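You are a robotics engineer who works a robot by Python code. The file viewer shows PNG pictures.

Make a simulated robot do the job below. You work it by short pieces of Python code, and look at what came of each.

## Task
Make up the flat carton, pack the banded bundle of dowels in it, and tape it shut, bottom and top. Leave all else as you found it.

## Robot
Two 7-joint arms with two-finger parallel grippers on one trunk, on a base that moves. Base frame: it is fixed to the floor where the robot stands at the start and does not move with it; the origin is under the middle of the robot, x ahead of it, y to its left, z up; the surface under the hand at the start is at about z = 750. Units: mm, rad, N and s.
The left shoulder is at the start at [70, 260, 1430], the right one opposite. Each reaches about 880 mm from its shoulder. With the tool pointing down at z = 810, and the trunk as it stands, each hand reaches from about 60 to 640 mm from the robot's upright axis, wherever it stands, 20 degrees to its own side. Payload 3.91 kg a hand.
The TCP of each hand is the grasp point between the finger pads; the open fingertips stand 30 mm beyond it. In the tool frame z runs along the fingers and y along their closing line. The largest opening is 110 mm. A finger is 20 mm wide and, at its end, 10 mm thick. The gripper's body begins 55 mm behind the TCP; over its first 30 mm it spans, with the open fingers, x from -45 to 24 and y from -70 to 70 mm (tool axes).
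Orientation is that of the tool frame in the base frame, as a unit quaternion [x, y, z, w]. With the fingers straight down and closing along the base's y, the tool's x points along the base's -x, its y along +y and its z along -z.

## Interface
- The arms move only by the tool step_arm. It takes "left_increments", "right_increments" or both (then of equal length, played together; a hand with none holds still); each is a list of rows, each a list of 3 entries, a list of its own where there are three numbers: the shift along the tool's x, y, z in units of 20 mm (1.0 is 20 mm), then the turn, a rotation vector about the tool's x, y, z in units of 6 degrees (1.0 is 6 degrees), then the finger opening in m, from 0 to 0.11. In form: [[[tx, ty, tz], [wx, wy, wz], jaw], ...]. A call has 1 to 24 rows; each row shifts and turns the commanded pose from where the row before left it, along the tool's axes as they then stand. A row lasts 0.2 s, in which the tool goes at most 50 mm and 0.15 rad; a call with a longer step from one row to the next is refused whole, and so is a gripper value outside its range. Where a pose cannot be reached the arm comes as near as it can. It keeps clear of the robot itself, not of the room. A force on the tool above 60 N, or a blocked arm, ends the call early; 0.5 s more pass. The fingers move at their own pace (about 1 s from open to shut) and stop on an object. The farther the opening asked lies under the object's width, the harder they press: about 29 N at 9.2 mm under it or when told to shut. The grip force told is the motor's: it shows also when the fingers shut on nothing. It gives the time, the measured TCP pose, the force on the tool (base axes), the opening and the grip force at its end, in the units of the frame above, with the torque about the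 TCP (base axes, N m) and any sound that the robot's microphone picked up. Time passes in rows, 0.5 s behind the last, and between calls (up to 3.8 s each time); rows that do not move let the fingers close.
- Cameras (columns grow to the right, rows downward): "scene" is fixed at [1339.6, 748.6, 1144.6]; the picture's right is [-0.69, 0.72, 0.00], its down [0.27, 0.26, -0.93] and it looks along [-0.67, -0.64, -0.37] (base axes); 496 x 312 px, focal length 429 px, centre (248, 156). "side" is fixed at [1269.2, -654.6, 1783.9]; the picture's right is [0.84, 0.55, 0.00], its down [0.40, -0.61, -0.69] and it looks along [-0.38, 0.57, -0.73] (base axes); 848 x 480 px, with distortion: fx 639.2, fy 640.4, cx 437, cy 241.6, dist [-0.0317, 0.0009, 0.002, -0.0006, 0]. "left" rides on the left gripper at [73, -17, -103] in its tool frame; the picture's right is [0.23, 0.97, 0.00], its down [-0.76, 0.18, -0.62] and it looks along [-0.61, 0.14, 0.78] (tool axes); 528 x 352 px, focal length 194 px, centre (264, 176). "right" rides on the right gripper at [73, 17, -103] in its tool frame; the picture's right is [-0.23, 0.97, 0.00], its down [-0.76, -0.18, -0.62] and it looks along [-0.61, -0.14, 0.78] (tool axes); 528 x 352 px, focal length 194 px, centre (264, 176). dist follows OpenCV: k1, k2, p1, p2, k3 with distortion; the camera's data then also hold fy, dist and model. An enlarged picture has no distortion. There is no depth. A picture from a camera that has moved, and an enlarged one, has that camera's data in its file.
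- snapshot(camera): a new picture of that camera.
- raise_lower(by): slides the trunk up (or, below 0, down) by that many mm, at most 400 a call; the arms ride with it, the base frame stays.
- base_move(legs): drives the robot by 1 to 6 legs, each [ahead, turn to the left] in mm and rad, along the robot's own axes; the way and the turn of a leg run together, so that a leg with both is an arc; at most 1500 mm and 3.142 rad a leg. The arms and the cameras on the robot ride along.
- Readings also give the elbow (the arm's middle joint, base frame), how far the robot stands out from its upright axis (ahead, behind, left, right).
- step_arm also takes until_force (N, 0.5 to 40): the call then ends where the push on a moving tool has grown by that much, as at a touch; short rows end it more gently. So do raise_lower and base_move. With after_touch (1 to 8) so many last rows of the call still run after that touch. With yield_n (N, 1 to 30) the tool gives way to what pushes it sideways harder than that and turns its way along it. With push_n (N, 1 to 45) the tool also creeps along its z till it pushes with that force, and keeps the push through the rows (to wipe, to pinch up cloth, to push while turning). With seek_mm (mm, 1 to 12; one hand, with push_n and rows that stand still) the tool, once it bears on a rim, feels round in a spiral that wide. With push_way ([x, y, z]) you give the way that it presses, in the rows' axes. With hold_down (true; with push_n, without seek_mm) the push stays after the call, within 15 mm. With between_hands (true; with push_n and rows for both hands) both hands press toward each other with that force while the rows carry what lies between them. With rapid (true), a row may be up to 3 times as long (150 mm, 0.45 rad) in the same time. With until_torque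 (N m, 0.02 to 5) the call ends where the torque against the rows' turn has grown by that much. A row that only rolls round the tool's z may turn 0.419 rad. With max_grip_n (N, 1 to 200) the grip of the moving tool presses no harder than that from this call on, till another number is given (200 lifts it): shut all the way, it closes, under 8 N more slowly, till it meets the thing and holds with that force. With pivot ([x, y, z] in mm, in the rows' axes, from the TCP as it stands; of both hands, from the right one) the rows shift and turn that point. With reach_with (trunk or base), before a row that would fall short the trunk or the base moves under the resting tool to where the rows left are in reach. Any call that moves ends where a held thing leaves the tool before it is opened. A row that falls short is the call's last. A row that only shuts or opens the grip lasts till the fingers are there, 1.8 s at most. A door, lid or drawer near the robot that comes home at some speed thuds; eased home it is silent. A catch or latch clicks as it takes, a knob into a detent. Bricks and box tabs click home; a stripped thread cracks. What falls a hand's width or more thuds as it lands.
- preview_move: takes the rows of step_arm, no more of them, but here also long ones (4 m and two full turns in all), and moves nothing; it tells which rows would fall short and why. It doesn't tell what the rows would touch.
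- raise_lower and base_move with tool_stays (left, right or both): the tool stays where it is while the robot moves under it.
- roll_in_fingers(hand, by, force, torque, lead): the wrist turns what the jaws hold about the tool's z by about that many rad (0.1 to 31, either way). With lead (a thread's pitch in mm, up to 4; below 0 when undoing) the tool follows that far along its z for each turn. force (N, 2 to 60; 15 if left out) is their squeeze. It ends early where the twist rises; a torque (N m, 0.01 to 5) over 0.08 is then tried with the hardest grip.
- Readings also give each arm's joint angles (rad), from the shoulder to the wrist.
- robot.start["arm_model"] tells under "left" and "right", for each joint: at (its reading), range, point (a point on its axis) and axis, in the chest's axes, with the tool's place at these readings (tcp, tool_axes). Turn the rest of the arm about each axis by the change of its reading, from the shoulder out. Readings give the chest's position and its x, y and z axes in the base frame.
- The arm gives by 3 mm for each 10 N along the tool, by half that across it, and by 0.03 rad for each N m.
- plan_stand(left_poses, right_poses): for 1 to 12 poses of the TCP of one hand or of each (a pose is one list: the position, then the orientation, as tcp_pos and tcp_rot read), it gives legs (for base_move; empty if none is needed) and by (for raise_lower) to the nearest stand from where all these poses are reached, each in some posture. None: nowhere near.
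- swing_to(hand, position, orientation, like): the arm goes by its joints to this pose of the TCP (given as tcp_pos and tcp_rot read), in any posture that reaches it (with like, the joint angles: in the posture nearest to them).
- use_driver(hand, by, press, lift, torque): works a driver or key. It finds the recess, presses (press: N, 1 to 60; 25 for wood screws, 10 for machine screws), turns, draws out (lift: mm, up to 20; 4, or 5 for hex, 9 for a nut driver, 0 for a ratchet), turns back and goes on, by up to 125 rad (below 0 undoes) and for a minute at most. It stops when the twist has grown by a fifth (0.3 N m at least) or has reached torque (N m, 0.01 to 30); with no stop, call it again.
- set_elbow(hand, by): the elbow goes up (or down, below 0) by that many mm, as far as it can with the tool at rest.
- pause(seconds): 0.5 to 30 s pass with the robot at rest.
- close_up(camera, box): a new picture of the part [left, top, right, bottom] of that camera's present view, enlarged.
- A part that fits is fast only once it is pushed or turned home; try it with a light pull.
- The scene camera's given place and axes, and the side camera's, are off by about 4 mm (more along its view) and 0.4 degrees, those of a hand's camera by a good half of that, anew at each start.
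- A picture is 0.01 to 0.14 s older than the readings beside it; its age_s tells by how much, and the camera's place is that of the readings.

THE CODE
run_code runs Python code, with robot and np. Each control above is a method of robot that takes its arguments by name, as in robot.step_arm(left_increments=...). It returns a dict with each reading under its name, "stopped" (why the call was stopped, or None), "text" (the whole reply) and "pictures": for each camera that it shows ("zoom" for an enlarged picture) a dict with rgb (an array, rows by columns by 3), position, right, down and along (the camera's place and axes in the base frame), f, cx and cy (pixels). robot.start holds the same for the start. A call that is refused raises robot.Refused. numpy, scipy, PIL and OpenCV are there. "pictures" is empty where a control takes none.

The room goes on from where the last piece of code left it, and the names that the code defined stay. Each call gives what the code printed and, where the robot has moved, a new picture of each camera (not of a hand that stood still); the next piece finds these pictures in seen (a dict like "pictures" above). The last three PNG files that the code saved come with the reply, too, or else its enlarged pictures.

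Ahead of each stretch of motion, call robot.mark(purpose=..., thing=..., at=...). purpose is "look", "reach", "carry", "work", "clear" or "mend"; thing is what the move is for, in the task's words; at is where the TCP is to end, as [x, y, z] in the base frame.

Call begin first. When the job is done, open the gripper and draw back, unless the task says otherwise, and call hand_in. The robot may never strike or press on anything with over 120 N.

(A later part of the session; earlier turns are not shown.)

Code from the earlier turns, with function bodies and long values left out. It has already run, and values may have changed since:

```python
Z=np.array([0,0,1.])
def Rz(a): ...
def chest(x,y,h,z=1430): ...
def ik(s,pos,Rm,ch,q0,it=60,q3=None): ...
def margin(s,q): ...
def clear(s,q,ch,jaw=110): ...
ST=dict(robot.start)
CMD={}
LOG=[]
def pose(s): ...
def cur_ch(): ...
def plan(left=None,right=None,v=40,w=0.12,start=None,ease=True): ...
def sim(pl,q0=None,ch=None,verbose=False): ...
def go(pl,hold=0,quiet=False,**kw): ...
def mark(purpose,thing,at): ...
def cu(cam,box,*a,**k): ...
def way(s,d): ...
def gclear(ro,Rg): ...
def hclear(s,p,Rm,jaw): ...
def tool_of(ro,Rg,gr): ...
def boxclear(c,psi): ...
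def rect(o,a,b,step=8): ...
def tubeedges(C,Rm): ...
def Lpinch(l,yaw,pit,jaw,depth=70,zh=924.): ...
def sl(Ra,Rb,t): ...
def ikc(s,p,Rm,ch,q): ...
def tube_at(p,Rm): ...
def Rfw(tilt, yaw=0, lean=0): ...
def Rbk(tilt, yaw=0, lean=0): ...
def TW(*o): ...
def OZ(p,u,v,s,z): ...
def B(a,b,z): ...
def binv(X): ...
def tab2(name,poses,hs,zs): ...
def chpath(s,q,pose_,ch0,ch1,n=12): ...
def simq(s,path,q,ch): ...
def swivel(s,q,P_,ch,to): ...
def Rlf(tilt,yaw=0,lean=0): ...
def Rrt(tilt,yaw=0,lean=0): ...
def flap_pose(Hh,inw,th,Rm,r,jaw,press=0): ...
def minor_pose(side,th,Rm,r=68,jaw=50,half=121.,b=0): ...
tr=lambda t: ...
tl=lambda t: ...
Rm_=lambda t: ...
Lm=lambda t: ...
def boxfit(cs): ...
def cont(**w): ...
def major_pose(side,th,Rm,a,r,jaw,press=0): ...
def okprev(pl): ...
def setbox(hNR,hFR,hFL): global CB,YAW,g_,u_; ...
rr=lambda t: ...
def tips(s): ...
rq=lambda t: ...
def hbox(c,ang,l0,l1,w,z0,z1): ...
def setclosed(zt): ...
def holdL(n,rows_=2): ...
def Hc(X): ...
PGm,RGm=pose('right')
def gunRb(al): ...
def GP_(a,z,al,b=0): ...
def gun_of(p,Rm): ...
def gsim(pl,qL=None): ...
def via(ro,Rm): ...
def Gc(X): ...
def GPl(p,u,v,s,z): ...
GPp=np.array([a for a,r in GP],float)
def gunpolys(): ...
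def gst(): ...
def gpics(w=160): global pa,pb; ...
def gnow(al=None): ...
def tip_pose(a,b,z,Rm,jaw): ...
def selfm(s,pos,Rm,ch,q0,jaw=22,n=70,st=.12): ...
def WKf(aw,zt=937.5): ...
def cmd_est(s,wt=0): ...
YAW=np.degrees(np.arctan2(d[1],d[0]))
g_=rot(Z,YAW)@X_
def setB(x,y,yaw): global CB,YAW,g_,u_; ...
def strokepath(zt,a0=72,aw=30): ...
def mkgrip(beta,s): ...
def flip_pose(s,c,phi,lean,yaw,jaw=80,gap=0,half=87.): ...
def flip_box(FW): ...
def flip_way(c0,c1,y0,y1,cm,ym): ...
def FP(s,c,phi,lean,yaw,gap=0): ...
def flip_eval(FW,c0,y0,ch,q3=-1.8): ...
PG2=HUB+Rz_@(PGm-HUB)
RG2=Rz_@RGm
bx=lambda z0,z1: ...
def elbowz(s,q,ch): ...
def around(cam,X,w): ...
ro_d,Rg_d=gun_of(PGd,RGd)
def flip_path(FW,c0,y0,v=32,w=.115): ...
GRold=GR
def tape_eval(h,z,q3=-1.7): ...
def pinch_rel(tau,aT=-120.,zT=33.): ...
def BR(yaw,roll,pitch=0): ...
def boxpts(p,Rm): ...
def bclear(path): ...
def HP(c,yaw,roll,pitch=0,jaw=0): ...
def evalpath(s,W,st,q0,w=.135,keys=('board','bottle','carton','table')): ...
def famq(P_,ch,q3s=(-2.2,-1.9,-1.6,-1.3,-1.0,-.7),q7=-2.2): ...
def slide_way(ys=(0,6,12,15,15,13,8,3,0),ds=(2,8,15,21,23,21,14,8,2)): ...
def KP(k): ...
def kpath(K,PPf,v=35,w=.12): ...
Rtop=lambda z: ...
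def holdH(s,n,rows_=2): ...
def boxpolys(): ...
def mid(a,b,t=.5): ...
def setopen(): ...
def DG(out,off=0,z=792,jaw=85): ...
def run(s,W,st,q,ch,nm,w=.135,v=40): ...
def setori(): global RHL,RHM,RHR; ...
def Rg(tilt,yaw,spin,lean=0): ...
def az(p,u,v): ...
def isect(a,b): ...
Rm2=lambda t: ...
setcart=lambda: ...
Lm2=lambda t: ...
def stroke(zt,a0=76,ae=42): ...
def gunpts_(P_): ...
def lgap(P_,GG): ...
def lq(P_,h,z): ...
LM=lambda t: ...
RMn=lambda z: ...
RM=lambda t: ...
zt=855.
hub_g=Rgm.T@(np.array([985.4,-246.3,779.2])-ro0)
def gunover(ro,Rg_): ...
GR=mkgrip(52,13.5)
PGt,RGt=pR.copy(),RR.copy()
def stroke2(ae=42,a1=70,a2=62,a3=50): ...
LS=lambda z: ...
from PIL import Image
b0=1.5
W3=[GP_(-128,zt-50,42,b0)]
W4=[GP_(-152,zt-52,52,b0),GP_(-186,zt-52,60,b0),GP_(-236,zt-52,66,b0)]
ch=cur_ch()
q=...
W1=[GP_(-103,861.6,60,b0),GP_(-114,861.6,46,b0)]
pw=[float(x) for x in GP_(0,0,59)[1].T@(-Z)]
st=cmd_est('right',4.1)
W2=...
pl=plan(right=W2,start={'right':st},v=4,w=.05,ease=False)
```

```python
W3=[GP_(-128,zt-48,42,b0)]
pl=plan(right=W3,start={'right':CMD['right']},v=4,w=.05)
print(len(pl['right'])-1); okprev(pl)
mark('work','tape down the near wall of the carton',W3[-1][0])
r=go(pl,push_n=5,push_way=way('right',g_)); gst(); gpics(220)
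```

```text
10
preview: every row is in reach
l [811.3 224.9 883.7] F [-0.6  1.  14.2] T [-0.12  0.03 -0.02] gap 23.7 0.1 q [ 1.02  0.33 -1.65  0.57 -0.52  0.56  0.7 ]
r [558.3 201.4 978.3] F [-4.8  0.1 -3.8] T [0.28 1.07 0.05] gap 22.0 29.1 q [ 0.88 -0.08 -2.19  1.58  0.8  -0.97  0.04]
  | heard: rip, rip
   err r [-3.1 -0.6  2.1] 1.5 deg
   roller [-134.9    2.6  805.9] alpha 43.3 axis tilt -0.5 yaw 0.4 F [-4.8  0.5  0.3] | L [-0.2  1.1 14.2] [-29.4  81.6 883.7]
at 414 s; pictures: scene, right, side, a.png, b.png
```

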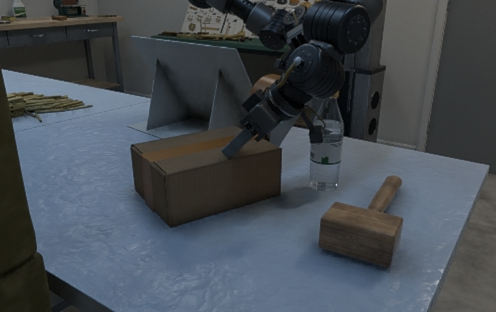

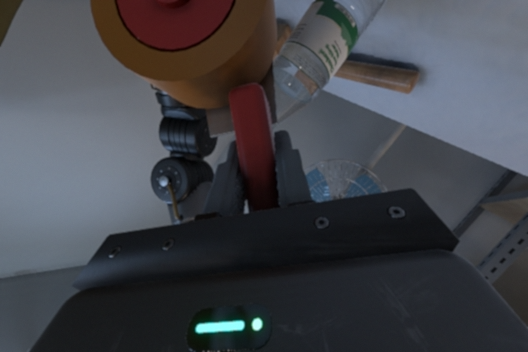

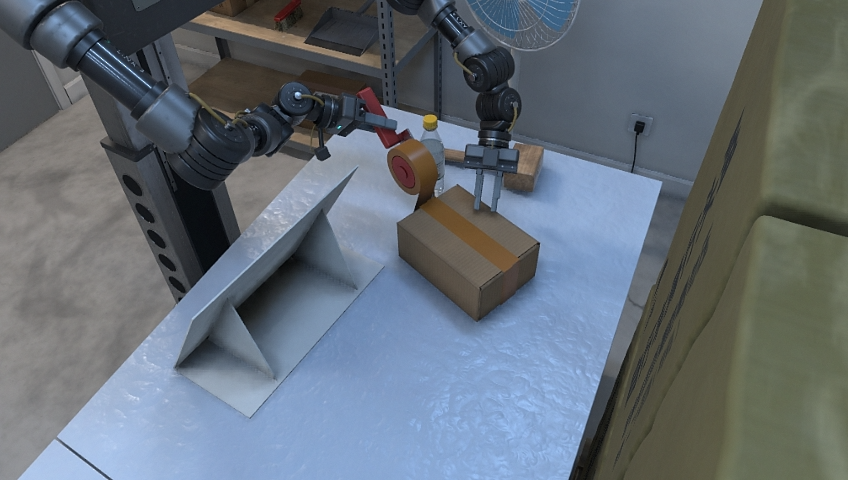

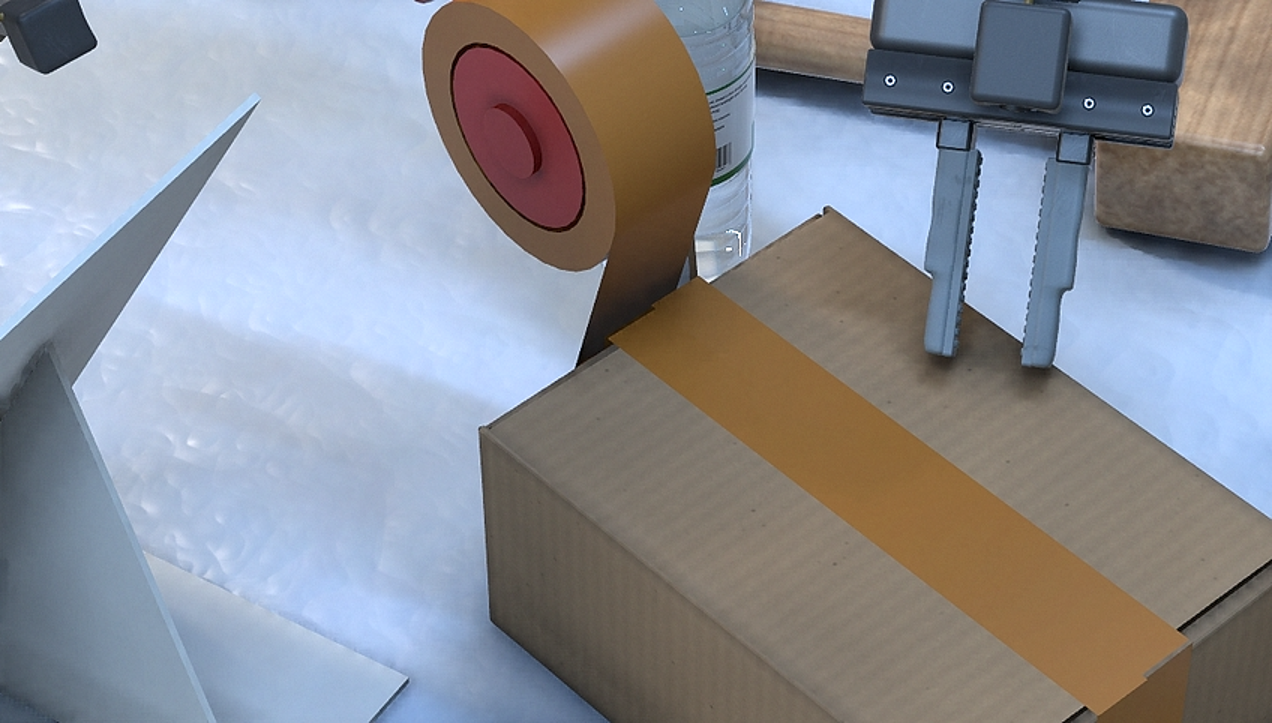

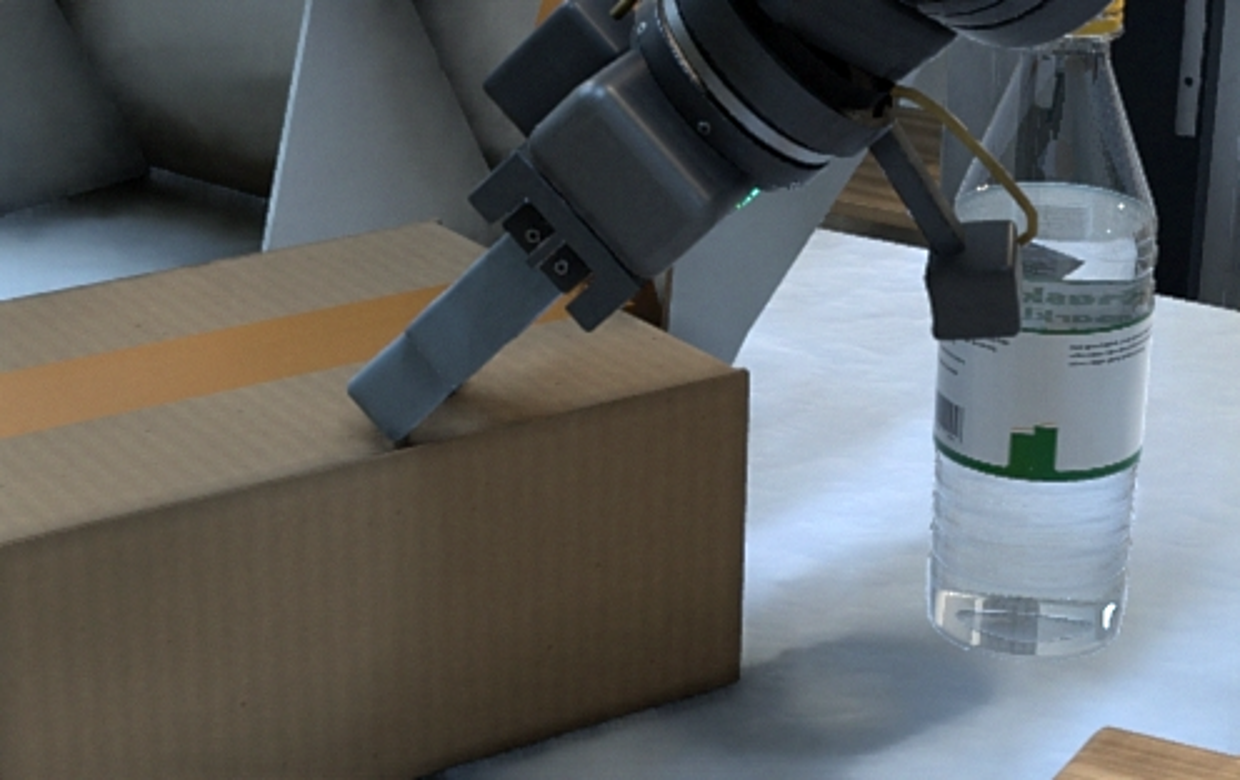

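```python
q0=np.array(ST['right_joint angles']); ch=cur_ch()
for (z1,z2,z3,a1,a2,a3,bb) in [(803,803,803,52,60,66,1.5),(800,790,780,50,60,70,1.5),(800,790,780,50,60,76,1.5),(800,790,780,50,58,68,1.5),(800,790,780,50,58,72,8)]:
    W4=[GP_(-152,z1,a1,b0),GP_(-186,z2,a2,(b0+bb)/2),GP_(-236,z3,a3,bb)]
    pl=plan(right=W4,start={'right':CMD['right']},v=14,w=.06); gsim(pl)
    q,st=run('right',W4,CMD['right'],q0,ch,'cut',w=.06,v=14)
print(PGt,RGt.round(3),PG2,RG2.round(3)); print(gun_of(PGt,RGt))
print(ro_d,Rg_d)
```

```text
gun {'board': 118, 'bottle': 42, 'mallet': 167, 'carton': -3, 'table': 41, 'L': 51}
  cut      9 e0 m0.33 st0.11 {'boa': 67, 'bot': 65, 'car': 163, 'mal': 237, 'tab': 200} [ 0.8   0.04 -1.76  1.78  0.11 -0.99  0.5 ]
   gun {'board': 119, 'bottle': 42, 'mallet': 167, 'carton': -1, 'table': 18, 'L': 52}
  cut      10 e0 m0.33 st0.11 {'boa': 69, 'bot': 66, 'car': 165, 'mal': 236, 'tab': 200} [ 0.79  0.07 -1.71  1.72 -0.   -0.88  0.59]
   gun {'board': 119, 'bottle': 42, 'mallet': 167, 'carton': 0, 'table': 18, 'L': 52}
  cut      11 e0 m0.33 st0.11 {'boa': 69, 'bot': 66, 'car': 165, 'mal': 237, 'tab': 200} [ 0.8   0.09 -1.59  1.69 -0.21 -0.78  0.76]
   gun {'board': 119, 'bottle': 42, 'mallet': 167, 'carton': -1, 'table': 18, 'L': 52}
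  cut      9 e0 m0.33 st0.10 {'boa': 69, 'bot': 66, 'car': 165, 'mal': 237, 'tab': 200} [ 0.79  0.05 -1.75  1.72  0.08 -0.91  0.53]
   gun {'board': 119, 'bottle': 36, 'mallet': 161, 'carton': -1, 'table': 18, 'L': 52}
  cut      10 e0 m0.33 st0.11 {'boa': 69, 'bot': 66, 'car': 165, 'mal': 237, 'tab': 200} [ 0.78  0.06 -1.65  1.69 -0.09 -0.85  0.64]
[ 909.1 -304.3  783.2] [[ 0.745  0.333  0.578]
 [ 0.264 -0.943  0.203]
 [ 0.613  0.001 -0.79 ]] [ 908.88  -301.083  783.1  ] [[ 0.742  0.329  0.584]
 [ 0.257 -0.944  0.205]
 [ 0.619 -0.002 -0.785]]
(array([1123.719, -263.871,  779.002]), array([[ 0.943, -0.333,  0.003],
       [ 0.333,  0.943,  0.003],
       [-0.004, -0.001,  1.   ]]))
[1123.499 -265.996  779.242] [[ 0.942 -0.334 -0.   ]
 [ 0.334  0.942  0.002]
 [-0.001 -0.002  1.   ]]
at 414 s; pictures: none, as the robot has not moved
```

```python
W4=[GP_(-152,800,50,b0),GP_(-186,791,61,0),GP_(-238,782,72,-2)]
pl=plan(right=W4,start={'right':CMD['right']},v=14,w=.06)
print(len(pl['right'])-1); okprev(pl)
mark('work','cut the tape with the tape gun',W4[-1][0])
r=go(pl); gst(); gpics(260)
```

```text
10
preview: every row is in reach
l [811.4 224.9 883.7] F [-2.3  1.3 12.9] T [-0.18 -0.04 -0.01] gap 23.7 0.6 q [ 1.02  0.33 -1.65  0.57 -0.52  0.56  0.7 ]
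r [554.2 199.2 997.5] F [ 0.7  0.6 -4.4] T [-0.01  0.25 -0.03] gap 22.0 28.7 q [ 0.79  0.09 -1.68  1.74 -0.05 -0.86  0.63]
  | heard: snap
   err r [ 0.4 -1.1 -0.1] 0.7 deg
   roller [-235.3   -1.5  782.3] alpha 71.5 axis tilt -0.4 yaw -0.1 F [ 0.8  0.5 -0.3] | L [-1.7  2.  12.9] [-29.3  81.6 883.7]
at 416 s; pictures: scene, right, side, a.png, b.png
```

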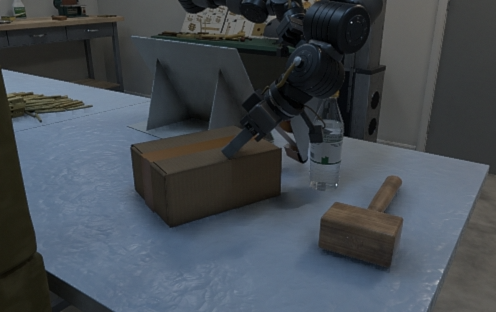

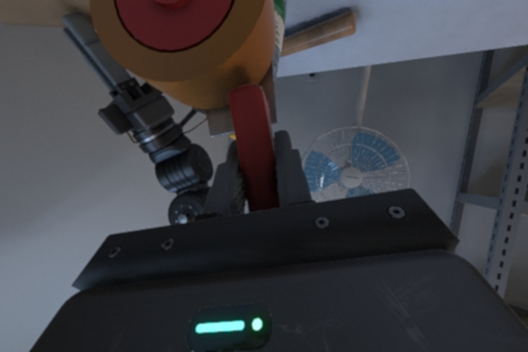

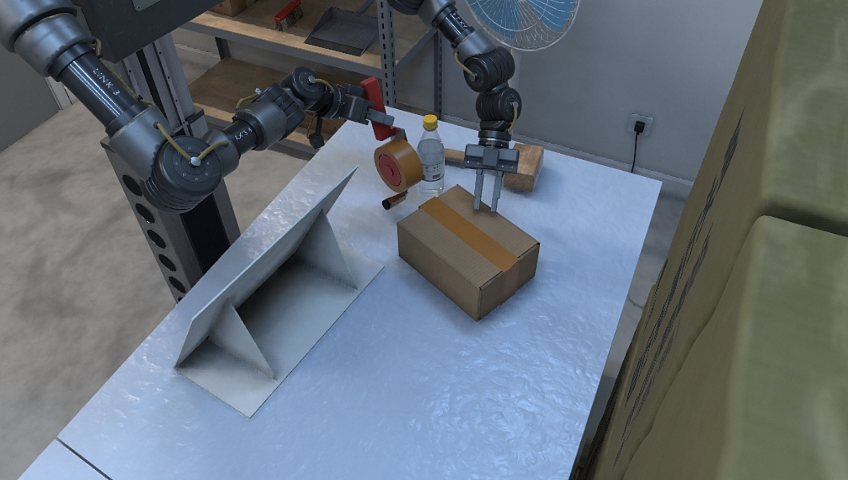

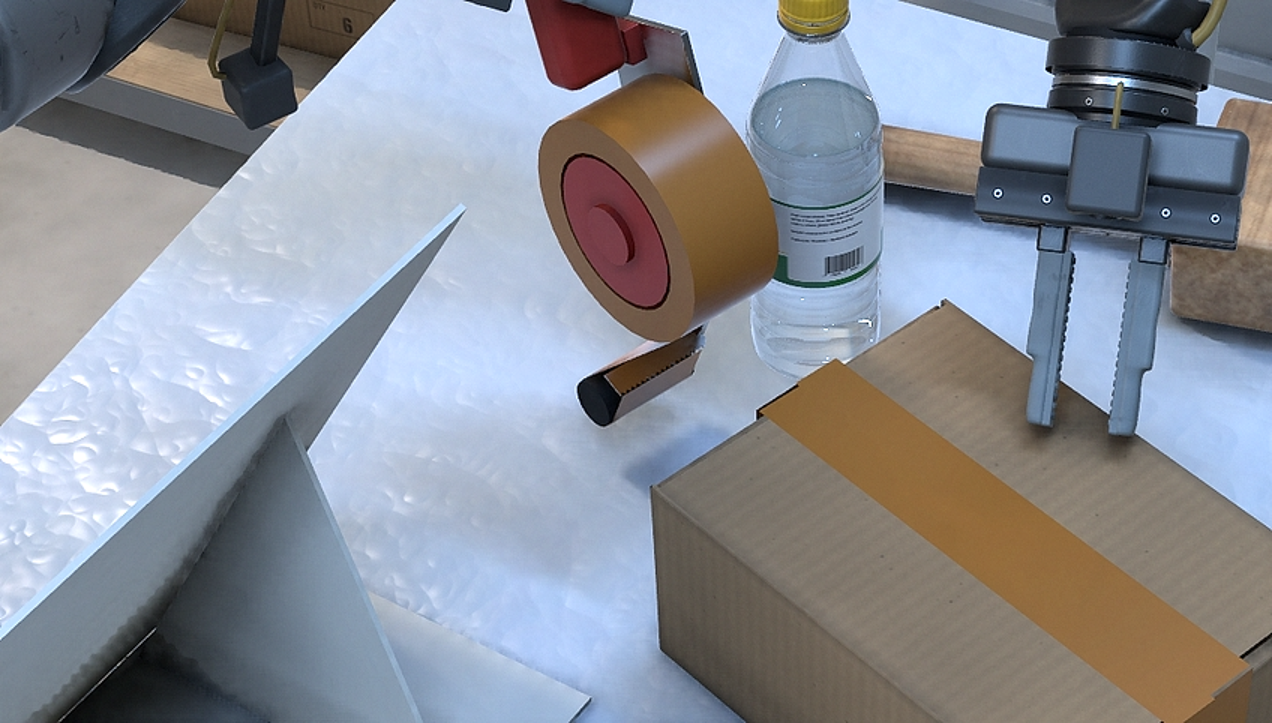

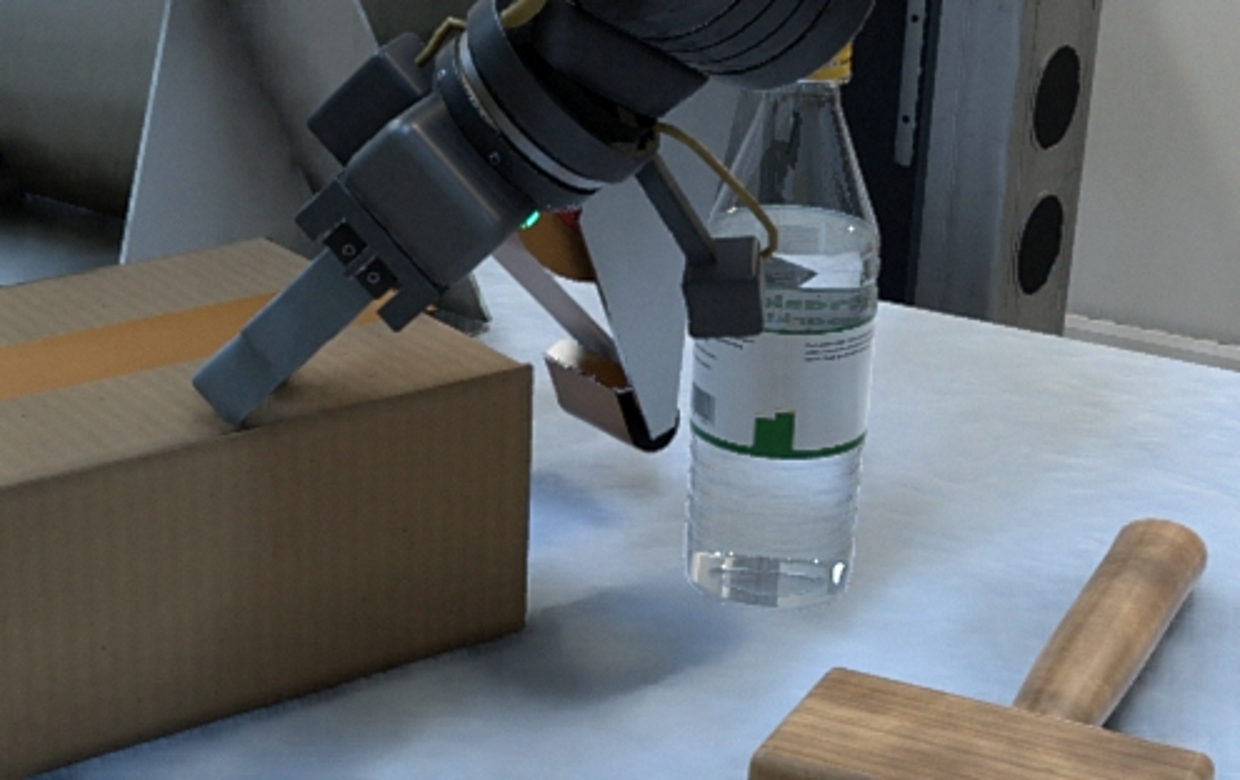

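```python
r=robot.snapshot(camera='left'); p=r['pictures']['left']
print(binv(np.array(p['position'])))
Image.fromarray(np.clip(p['rgb']*1.8,0,255).astype('uint8')).resize((1056,704)).save('a.png')
pb=cu('side',around('side',B(-122,0,845),90),'b.png',0,1.5,1.5)
```

```text
[-116.4  169.7  906.6]
at 416 s; pictures: a.png, b.png
```

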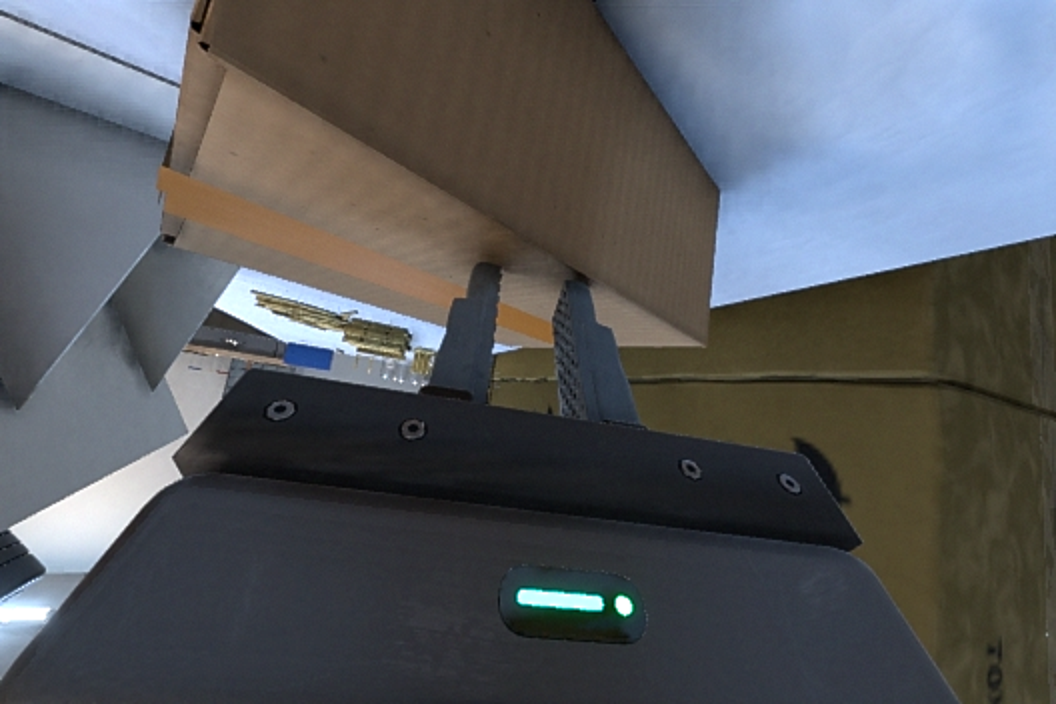

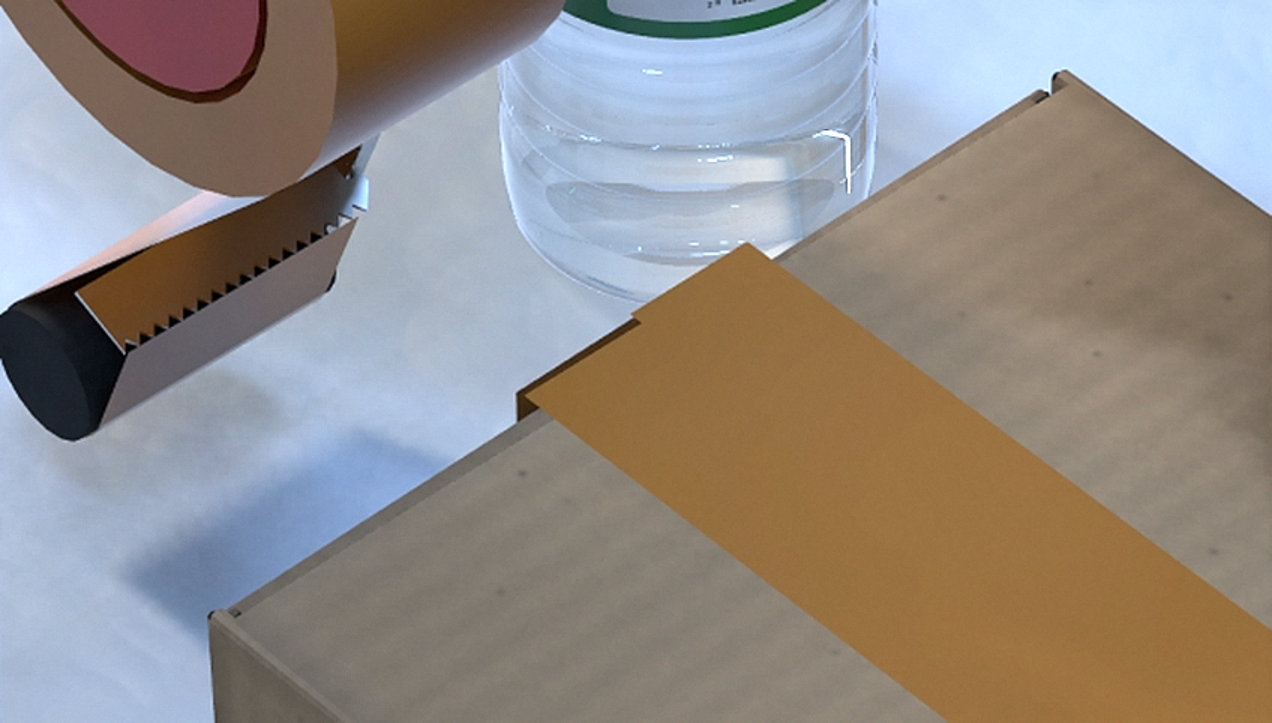

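```python
print({k:v for k,v in ST.items() if k not in('text','pictures')})
print(gun_of(PGt,RGt)[0])
roH=PGm-(RGm@GRold[1].T)@GRold[0]; RgH=RGm@GRold[1].T
print(roH,RgH.round(3),tool_of(roH,RgH,GR)[0])
```

```text
{'stopped': None, 'time': 416.4, 'left_tcp_pos': [811.4, 224.9, 883.7], 'left_tcp_rot': [0.514, 0.771, -0.207, 0.315], 'left_force': [-2.3, 1.3, 12.9], 'left_wrist_torque': [-0.18, -0.04, -0.01], 'left_finger_gap': 23.7, 'left_finger_force': 0.6, 'left_joint angles': [1.023, 0.332, -1.646, 0.574, -0.525, 0.557, 0.703], 'left_elbow': [528.7, 373.7, 1213.6], 'right_tcp_pos': [554.2, 199.2, 997.5], 'right_tcp_rot': [-0.599, 0.656, 0.153, 0.433], 'right_force': [0.7, 0.6, -4.4], 'right_wrist_torque': [-0.01, 0.25, -0.03], 'right_finger_gap': 22.0, 'right_finger_force': 28.7, 'right_joint angles': [0.794, 0.089, -1.681, 1.737, -0.051, -0.864, 0.632], 'right_elbow': [519.7, -248.2, 1141.1], 'trunk travel left (down, up)': [-917.0, 23.0], 'robot x, y, heading': [171.6, 0.6, 0.057], 'stands out': [700.0, 284.0, 417.0, 330.0], 'chest position': [168.0, -1.0, 1406.4], 'chest axes': [[0.9984, 0.0558, 0.0013], [-0.0558, 0.9984, -0.0001], [-0.0013, 0.0, 1.0]], 'arm_model': {'left': {'at': [0.27681, 0.08081, 0.28397, 1.40726, -0.01588, -1.69524, -0.27908], 'range': [[-1.15192, 2.96706], [-0.40143, 2.56563], [-2.56563, 2.56563], [0.03491, 2.51327], [-1.46608, 1.46608], [-2.00713, 2.00713], [-3.00197, 3.00197]], 'point': [[69.8, 187.6, 0.1], [69.8, 260.0, 0.1], [100.7, 269.2, -108.7], [201.3, 299.2, -353.9], [425.3, 367.3, -355.8], [499.3, 388.5, -346.1], [499.3, 388.5, -401.1]], 'axis': [[0.0, -1.0, -0.0001], [0.9619, 0.0, 0.2734], [-0.2725, -0.0809, 0.9588], [0.2908, -0.9568, 0.0019], [-0.1196, -0.0343, 0.9922], [0.2756, -0.9613, -0.0001], [-0.0002, -0.0001, 1.0]], 'slides':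 [False, False, False, False, False, False, False], 'tcp': [499.3, 388.5, -536.1], 'tool_axes': [[-1.0, -0.0001, -0.0002], [-0.0001, 1.0, 0.0001], [0.0002, 0.0001, -1.0]]}, 'right': {'at': [0.46356, -0.15656, -0.57648, 1.34896, 0.47735, -1.8504, 0.12165], 'range': [[-1.15192, 2.96706], [-0.40143, 2.56563], [-2.56563, 2.56563], [0.03491, 2.51327], [-1.46608, 1.46608], [-2.00713, 2.00713], [-3.00197, 3.00197]], 'point': [[69.8, -188.0, 0.1], [69.8, -260.3, 0.1], [119.9, -242.6, -100.2], [259.1, -184.6, -320.2], [451.3, -53.7, -293.0], [525.2, -44.7, -271.6], [525.3, -44.7, -326.6]], 'axis': [[0.0, -1.0, -0.0001], [-0.8944, 0.0001, -0.4473], [0.4419, 0.156, -0.8834], [0.546, -0.8281, 0.1269], [0.2745, 0.0337, -0.961], [0.1213, -0.9926, -0.0002], [0.0006, 0.0003, -1.0]], 'slides': [False, False, False, False, False, False, False], 'tcp': [525.3, -44.6, -461.6], 'tool_axes': [[-1.0, 0.0, -0.0006], [0.0, 1.0, 0.0003], [0.0006, 0.0003, -1.0]]}}, "left joints allow a turn about the tool's z of": [4.538, -2.618], "right joints allow a turn about the tool's z of": [2.269, -4.712], 'stops so far': '2, the hardest at 64 N', 'stopped in leg 1': 'the robot was blocked (base on something outside, ahead, 0.03 m up); the commanded pose is now the measured one', 'stopped in row 7 (left hand)': "the force on the tool changed by as much as was asked; the commanded pose now lies on the row's line, as far along as the tool got", 'stopped in row 7 (right hand)': "the force on the tool changed by as much as was asked; the commanded pose now lies on the row's line, as far along as the tool got", 'left_mean force': [-1.5, 1.37, 9.09], 'right_mean force': [-0.03, 0.07, -3.18], 'stopped in row 6 (right hand)': "the force on the tool changed by as much as was asked; the commanded pose now lies on the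 row's line, as far along as the tool got", 'stopped in row 8 (right hand)': "the force on the tool changed by as much as was asked; the commanded pose now lies on the row's line, as far along as the tool got", 'stopped in row 5 (left hand)': "the force on the tool changed by as much as was asked; the commanded pose now lies on the row's line, as far along as the tool got", 'left hand out of reach, approached as far as the arm can': 'row 1', 'left_still pressing with': 14, 'heard': 'snap', 'right_still pressing with': 20, 'stopped in row 5 (right hand)': "the force on the tool changed by as much as was asked; the commanded pose now lies on the row's line, as far along as the tool got"}
[1123.719 -263.871  779.002]
[1101.054 -283.439  779.7  ] [[ 0.98  -0.199  0.   ]
 [ 0.199  0.98  -0.   ]
 [ 0.    -0.     1.   ]] [ 882.891 -293.788  783.1  ]
at 416 s; pictures: none, as the robot has not moved
```

```python
def home(dx,dy,dd):
    Rg=Rz(np.radians(dd))@RgH; hub=roH+RgH@hub_g+[dx,dy,0]; ro=hub-Rg@hub_g; p,Rm=tool_of(ro,Rg,GR); return p,Rm,ro
pH=tool_of(roH,RgH,GR)[0]
for dx,dy,dd in [(20,0,8),(20,0,0),(25,0,0),(20,0,-8)]:
  p,Rm,ro=home(dx,dy,dd); print('home off',dx,dy,dd,'tcp',p.round(),'d tcp %.0f d roller %.0f'%(np.linalg.norm(p-pH),np.linalg.norm(ro-roH)))
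  for h in (3.2,10,16,22):
    o=[]
    for z in (1360,1330,1300,1270):
        t=[]
        for q3 in (-2.2,-1.9,-1.6):
            q,e=ik('right',p,Rm,chest(168,-1,h,z),[1.0,.5,q3,1,-.5,.6,0],q3=q3,it=60)
            t.append('%3d'%clear('right',q,chest(168,-1,h,z),22)['board'] if e<1 else '  x')
        o.append('z%d:'%z+' '.join(t)+' q4 %.2f m %.2f'%(q[3],margin('right',q)))
    print('   h',h,' | '.join(o))
```

```text
home off 20 0 8 tcp [ 910. -308.  783.] d tcp 31 d roller 29
   h 3.2 z1360:  x   x   x q4 0.34 m 0.31 | z1330:  6   4   2 q4 0.42 m 0.38 | z1300: 13   7  -1 q4 0.68 m 0.64 | z1270: 15   6  -4 q4 0.84 m 0.80
   h 10 z1360: 18  15  11 q4 0.52 m 0.49 | z1330: 25  18   9 q4 0.76 m 0.72 | z1300: 28  18   8 q4 0.91 m 0.88 | z1270: 29  19   9 q4 1.03 m 0.97
   h 16 z1360: 32  26  19 q4 0.75 m 0.72 | z1330: 35  28  18 q4 0.92 m 0.88 | z1300: 37  29  19 q4 1.05 m 0.97 | z1270: 38  29  19 q4 1.16 m 0.97
   h 22 z1360: 42  35  28 q4 0.89 m 0.85 | z1330: 44  36  28 q4 1.04 m 0.97 | z1300: 45  37  29 q4 1.16 m 0.97 | z1270: 45  37  29 q4 1.26 m 0.97
home off 20 0 0 tcp [ 903. -294.  783.] d tcp 20 d roller 20
   h 3.2 z1360:  1   1   1 q4 0.26 m 0.22 | z1330: 12   7  -1 q4 0.64 m 0.61 | z1300: 16   7  -5 q4 0.82 m 0.79 | z1270: 18   6  -9 q4 0.95 m 0.92
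   h 10 z1360: 22  16   8 q4 0.70 m 0.67 | z1330: 27  18   6 q4 0.88 m 0.85 | z1300: 28  17   3 q4 1.02 m 0.97 | z1270: 29  15   1 q4 1.13 m 0.97
   h 16 z1360: 34  25  16 q4 0.88 m 0.84 | z1330: 36  26  14 q4 1.02 m 0.97 | z1300: 37  26  12 q4 1.14 m 0.97 | z1270: 37  24  11 q4 1.25 m 0.97
   h 22 z1360: 44  34  24 q4 1.00 m 0.96 | z1330: 45  34  24 q4 1.13 m 0.97 | z1300: 45  34  23 q4 1.24 m 0.97 | z1270: 43  33  21 q4 1.34 m 0.97
home off 25 0 0 tcp [ 908. -294.  783.] d tcp 25 d roller 25
   h 3.2 z1360:  x   x   x q4 0.27 m 0.24 | z1330: 13   8   0 q4 0.59 m 0.55 | z1300: 18   8  -3 q4 0.78 m 0.75 | z1270: 19   7  -7 q4 0.92 m 0.88
   h 10 z1360: 23  18  10 q4 0.66 m 0.62 | z1330: 28  20   8 q4 0.85 m 0.81 | z1300: 31  19   4 q4 0.99 m 0.95 | z1270: 31  17   2 q4 1.10 m 0.97
   h 16 z1360: 36  28  18 q4 0.84 m 0.81 | z1330: 39  29  16 q4 1.00 m 0.96 | z1300: 40  28  14 q4 1.12 m 0.97 | z1270: 39  26  12 q4 1.22 m 0.97
   h 22 z1360: 46  36  27 q4 0.97 m 0.94 | z1330: 47  37  26 q4 1.11 m 0.97 | z1300: 47  37  24 q4 1.22 m 0.97 | z1270: 46  35  23 q4 1.32 m 0.97
home off 20 0 -8 tcp [ 897. -279.  783.] d tcp 21 d roller 21
   h 3.2 z1360:  8   4  -2 q4 0.50 m 0.47 | z1330: 16   8  -3 q4 0.74 m 0.70 | z1300: 20   9  -7 q4 0.89 m 0.86 | z1270: 22   7 -10 q4 1.01 m 0.94
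   h 10 z1360: 26  17   6 q4 0.79 m 0.76 | z1330: 30  19   5 q4 0.95 m 0.92 | z1300: 32  19   2 q4 1.08 m 0.97 | z1270: 32  17  -1 q4 1.18 m 0.97
   h 16 z1360: 38  27  14 q4 0.95 m 0.91 | z1330: 40  28  14 q4 1.09 m 0.97 | z1300: 41  28  11 q4 1.20 m 0.97 | z1270: 40  26   8 q4 1.30 m 0.97
   h 22 z1360: 47  36  24 q4 1.07 m 0.97 | z1330: 48  36  24 q4 1.19 m 0.97 | z1300: 48  36  22 q4 1.30 m 0.97 | z1270: 47  34  19 q4 1.40 m 0.97
at 416 s; pictures: none, as the robot has not moved
```

```python
PH,RH,roN=home(18,0,0)
for h in (20,24,28):
  for z in (1404,1380,1350):
    t=[]
    for q3 in (-2.2,-1.9,-1.6):
        q,e=ik('right',PH,RH,chest(168,-1,h,z),[1.0,.5,q3,1,-.5,.6,0],q3=q3,it=60)
        t.append('%3d'%clear('right',q,chest(168,-1,h,z),22)['board'] if e<1 else '  x')
    print(h,z,t,q.round(2))
R0=CMD['right'][1]
WR=[GP_(-228,zt-15,68,-2),GP_(-185,zt+55,62,-8),via(B(-20,-110,1000),sl(GP_(0,0,62)[1],RH,.25)),via((975,-140,990),sl(GP_(0,0,62)[1],RH,.65)),(PH+Z*150,RH,0)]
pL,RL=pose('left'); RLe=Rbk(15,YAW-45); pLe=np.array([615,335,1110.])
WL=[(pL+[-4,8,45],RL,26),(pL+[-18,25,105],sl(RL,RLe,.15),34),(np.array([720,290,1070.]),sl(RL,RLe,.55),48),(np.array([660,318,1100.]),sl(RL,RLe,.82),58),(pLe,RLe,66)]
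pl=plan(left=WL,right=WR,start={'right':CMD['right'],'left':cmd_est('left')},v=36,w=.12)
sim(pl); gsim(pl); okprev(pl)
```

```text
20 1404 [' 32', ' 25', ' 19'] [ 0.72  0.7  -1.6   0.7  -0.05 -0.09 -1.43]
20 1380 [' 38', ' 29', ' 20'] [ 0.76  0.78 -1.6   0.86 -0.08 -0.17 -1.43]
20 1350 [' 41', ' 30', ' 20'] [ 0.8   0.86 -1.6   1.02 -0.12 -0.25 -1.41]
24 1404 [' 40', ' 32', ' 24'] [ 0.67  0.79 -1.6   0.79 -0.   -0.13 -1.38]
24 1380 [' 44', ' 35', ' 25'] [ 0.7   0.87 -1.6   0.94 -0.03 -0.2  -1.38]
24 1350 [' 46', ' 36', ' 26'] [ 0.75  0.95 -1.6   1.09 -0.07 -0.27 -1.37]
28 1404 [' 46', ' 38', ' 30'] [ 0.61  0.88 -1.6   0.86  0.05 -0.16 -1.32]
28 1380 [' 49', ' 41', ' 31'] [ 0.64  0.95 -1.6   1.    0.02 -0.22 -1.33]
28 1350 [' 51', ' 42', ' 32'] [ 0.68  1.04 -1.6   1.14 -0.02 -0.28 -1.32]
sim left 24 rows err 0 margin 0.17 {'board': 224, 'bottle': 76, 'mallet': 108, 'carton': 14, 'table': 119} end [ 1.42  1.   -1.51  2.06 -1.29 -0.09  1.51]
sim right 24 rows err 0 margin 0.05 {'board': 100, 'bottle': 84, 'mallet': 264, 'carton': 199, 'table': 155} end [ 1.03  0.59 -1.45  1.01 -0.47 -0.32 -1.59]
   arm-arm 123
   gun {'board': 74, 'bottle': 46, 'mallet': 170, 'carton': 59, 'table': 41, 'L': 80}
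preview: every row is in reach
at 416 s; pictures: scene, side
```

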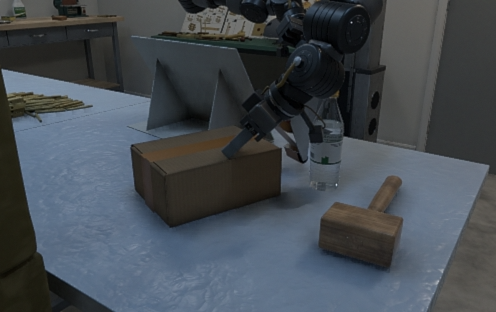

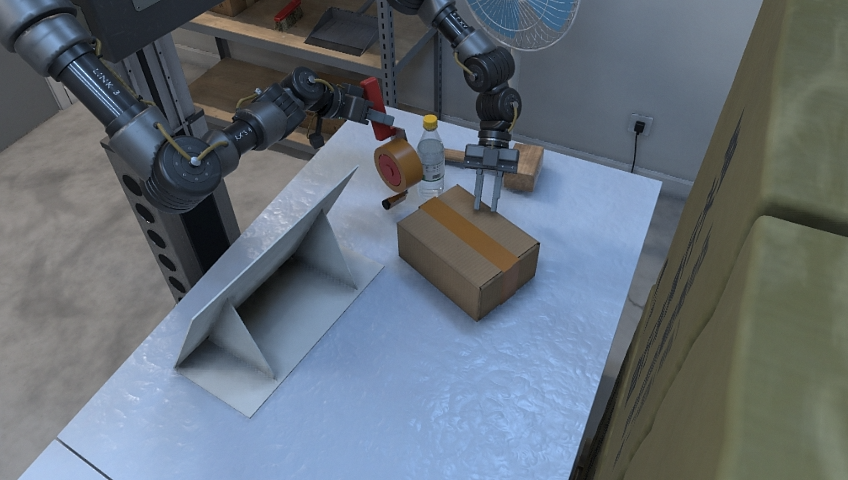

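```python
q_,mm,me,qs=simq('right',pl['right'],np.array(ST['right_joint angles']),cur_ch())
for a,p in zip(qs[::2],pl['right'][1::2]): print(a.round(2),p[0].round())
Ra=GP_(0,0,62)[1]
for (v1,f1,v2,f2) in [(B(-20,-110,1000),.35,(975,-140,990),.72),(B(-40,-100,1000),.3,(965,-140,990),.7),(B(-40,-100,1010),.4,(965,-140,1000),.8)]:
  for al in (62,55,50):
    Ra=GP_(0,0,al)[1]
    WR=[GP_(-228,zt-15,(72+al)/2+1,-2),GP_(-185,zt+55,al,-8),via(v1,sl(Ra,RH,f1)),via(v2,sl(Ra,RH,f2)),(PH+Z*150,RH,0)]
    run('right',WR,CMD['right'],np.array(ST['right_joint angles']),cur_ch(),'%d %.2f'%(al,f1))
```

```text
[ 0.81  0.08 -1.65  1.79 -0.11 -0.93  0.66] [ 551.  201. 1017.]
[ 0.87  0.06 -1.52  1.94 -0.35 -1.11  0.76] [ 556.  198. 1089.]
[ 0.9   0.03 -1.22  1.99 -1.01 -1.12  1.02] [ 585.  175. 1137.]
[ 1.05  0.09 -1.11  2.01 -1.37 -0.92  1.12] [ 625.  127. 1166.]
[ 1.12  0.19 -1.08  1.98 -1.41 -0.76  0.9 ] [ 664.   77. 1170.]
[ 1.12  0.3  -1.07  1.91 -1.38 -0.69  0.55] [ 702.   28. 1148.]
[ 1.09  0.4  -1.09  1.8  -1.29 -0.66  0.14] [ 739.  -23. 1112.]
[ 1.07  0.48 -1.14  1.69 -1.17 -0.66 -0.26] [ 774.  -75. 1075.]
[ 1.05  0.55 -1.19  1.57 -1.02 -0.63 -0.62] [ 807. -127. 1043.]
[ 1.04  0.59 -1.26  1.44 -0.85 -0.57 -0.96] [ 839. -180. 1009.]
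[ 1.03  0.62 -1.35  1.26 -0.66 -0.48 -1.28] [ 869. -234.  974.]
[ 1.03  0.6  -1.43  1.06 -0.5  -0.36 -1.54] [ 895. -283.  941.]
  62 0.35  23 e0 m0.01 st0.35 {'boa': 93, 'bot': 85, 'car': 201, 'mal': 266, 'tab': 155} [ 1.05  0.59 -1.52  1.01 -0.45 -0.31 -1.55]
  55 0.35  23 e45 m0.01 st0.66 {'boa': 60, 'bot': 87, 'car': 199, 'mal': 263, 'tab': 155} [ 0.64  0.38 -0.36  0.98 -0.58 -0.7  -2.45]
  50 0.35  23 e0 m0.01 st0.60 {'boa': 33, 'bot': 88, 'car': 206, 'mal': 263, 'tab': 155} [ 0.57  0.17  0.1   1.01 -0.44 -0.9  -2.99]
  62 0.30  23 e0 m0.01 st0.40 {'boa': 91, 'bot': 85, 'car': 200, 'mal': 265, 'tab': 155} [ 1.05  0.59 -1.5   1.01 -0.45 -0.31 -1.56]
  55 0.30  22 e48 m0.01 st0.70 {'boa': 58, 'bot': 87, 'car': 200, 'mal': 264, 'tab': 155} [ 0.64  0.37 -0.34  0.98 -0.58 -0.71 -2.48]
  50 0.30  22 e0 m0.01 st0.59 {'boa': 33, 'bot': 89, 'car': 207, 'mal': 263, 'tab': 155} [ 0.57  0.17  0.1   1.01 -0.44 -0.9  -2.99]
  62 0.40  25 e0 m0.01 st0.36 {'boa': 71, 'bot': 85, 'car': 200, 'mal': 265, 'tab': 155} [ 1.12  0.59 -1.68  1.02 -0.4  -0.27 -1.43]
  55 0.40  24 e35 m0.01 st1.11 {'boa': 34, 'bot': 87, 'car': 204, 'mal': 264, 'tab': 155} [ 0.57  0.18  0.09  1.01 -0.44 -0.89 -2.98]
  50 0.40  24 e0 m0.01 st0.39 {'boa': 34, 'bot': 89, 'car': 207, 'mal': 263, 'tab': 155} [ 0.57  0.18  0.07  1.01 -0.45 -0.89 -2.96]
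at 416 s; pictures: none, as the robot has not moved
```

```python
for (v1,f1,v2,f2) in [(B(-20,-110,1000),.25,(975,-140,990),.65),(B(-30,-100,975),.18,(965,-130,975),.58),(B(-40,-100,965),.12,(955,-130,965),.52)]:
  for al in (66,72):
    Ra=GP_(0,0,al)[1]
    WR=[GP_(-228,zt-15,(72+al)/2,-2),GP_(-185,zt+55,al,-8),via(v1,sl(Ra,RH,f1)),via(v2,sl(Ra,RH,f2)),(PH+Z*150,RH,0)]
    run('right',WR,CMD['right'],np.array(ST['right_joint angles']),cur_ch(),'%d %.2f'%(al,f1))
    gsim(plan(right=WR,start={'right':CMD['right']},v=36))
```

```text
66 0.25  22 e0 m0.14 st0.30 {'boa': 99, 'bot': 84, 'car': 199, 'mal': 266, 'tab': 155} [ 1.09  0.59 -1.6   1.01 -0.43 -0.29 -1.49]
   gun {'board': 76, 'bottle': 46, 'mallet': 170, 'carton': 58, 'table': 41, 'L': 79}
  72 0.25  23 e0 m0.21 st0.24 {'boa': 96, 'bot': 83, 'car': 197, 'mal': 266, 'tab': 155} [ 1.15  0.58 -1.75  1.02 -0.38 -0.26 -1.39]
   gun {'board': 81, 'bottle': 46, 'mallet': 170, 'carton': 57, 'table': 40, 'L': 74}
  66 0.18  22 e0 m0.27 st0.26 {'boa': 99, 'bot': 84, 'car': 199, 'mal': 266, 'tab': 155} [ 1.11  0.59 -1.67  1.02 -0.41 -0.27 -1.44]
   gun {'board': 75, 'bottle': 46, 'mallet': 170, 'carton': 58, 'table': 41, 'L': 79}
  72 0.18  22 e0 m0.31 st0.25 {'boa': 96, 'bot': 83, 'car': 197, 'mal': 266, 'tab': 155} [ 1.17  0.58 -1.8   1.02 -0.37 -0.25 -1.35]
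   gun {'board': 80, 'bottle': 46, 'mallet': 170, 'carton': 56, 'table': 40, 'L': 75}
  66 0.12  22 e0 m0.35 st0.27 {'boa': 99, 'bot': 84, 'car': 199, 'mal': 266, 'tab': 155} [ 1.12  0.59 -1.7   1.02 -0.4  -0.27 -1.42]
   gun {'board': 70, 'bottle': 46, 'mallet': 170, 'carton': 58, 'table': 40, 'L': 78}
  72 0.12  23 e0 m0.37 st0.25 {'boa': 96, 'bot': 83, 'car': 197, 'mal': 266, 'tab': 155} [ 1.17  0.58 -1.82  1.02 -0.36 -0.24 -1.34]
   gun {'board': 77, 'bottle': 46, 'mallet': 170, 'carton': 57, 'table': 40, 'L': 74}
at 416 s; pictures: none, as the robot has not moved
```

```python
Ra=GP_(0,0,72)[1]
WR=[GP_(-228,zt-15,72,-2),GP_(-185,zt+55,72,-8),via(B(-40,-100,965),sl(Ra,RH,.12)),via((955,-130,965),sl(Ra,RH,.52)),(PH+Z*150,RH,0)]
pl=plan(left=WL,right=WR,start={'right':CMD['right'],'left':cmd_est('left')},v=40,w=.13)
print(len(pl['right'])-1,'max x',max((gun_of(p,Rm)[0]+GPp@gun_of(p,Rm)[1].T)[:,0].max() for p,Rm,j in pl['right']))
sim(pl)
assert okprev(pl)
mark('carry','tape gun back to its place',WR[-1][0])
r=go(pl)
pa=cu('side',around('side',B(0,0,820),220),'a.png',0,1.4,1.5)
```

```text
23 max x 1119.0539592167568
sim left 23 rows err 0 margin 0.17 {'board': 223, 'bottle': 77, 'mallet': 109, 'carton': 16, 'table': 121} end [ 1.42  1.   -1.5   2.06 -1.29 -0.09  1.51]
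sim right 23 rows err 0 margin 0.37 {'board': 96, 'bottle': 83, 'mallet': 266, 'carton': 197, 'table': 155} end [ 1.17  0.58 -1.81  1.02 -0.36 -0.24 -1.34]
   arm-arm 111
preview: every row is in reach
l [ 616.2  333.8 1109.6] F [0.1 0.  0.1] T [ 0.    0.01 -0.02] gap 66.7 0.0 q [ 1.48  1.   -1.59  2.06 -1.25 -0.07  1.52]
r [ 905.8 -294.5  932.1] F [ 0.3  0.5 -4.4] T [-0.15  0.39 -0.01] gap 22.0 28.6 q [ 1.19  0.56 -1.87  1.01 -0.34 -0.22 -1.31]
   err l [ 1.2 -1.2 -0.4] 0.5 deg
   err r [ 4.9 -0.7 -1. ] 0.3 deg
at 422 s; pictures: scene, right, left, side, a.png
```

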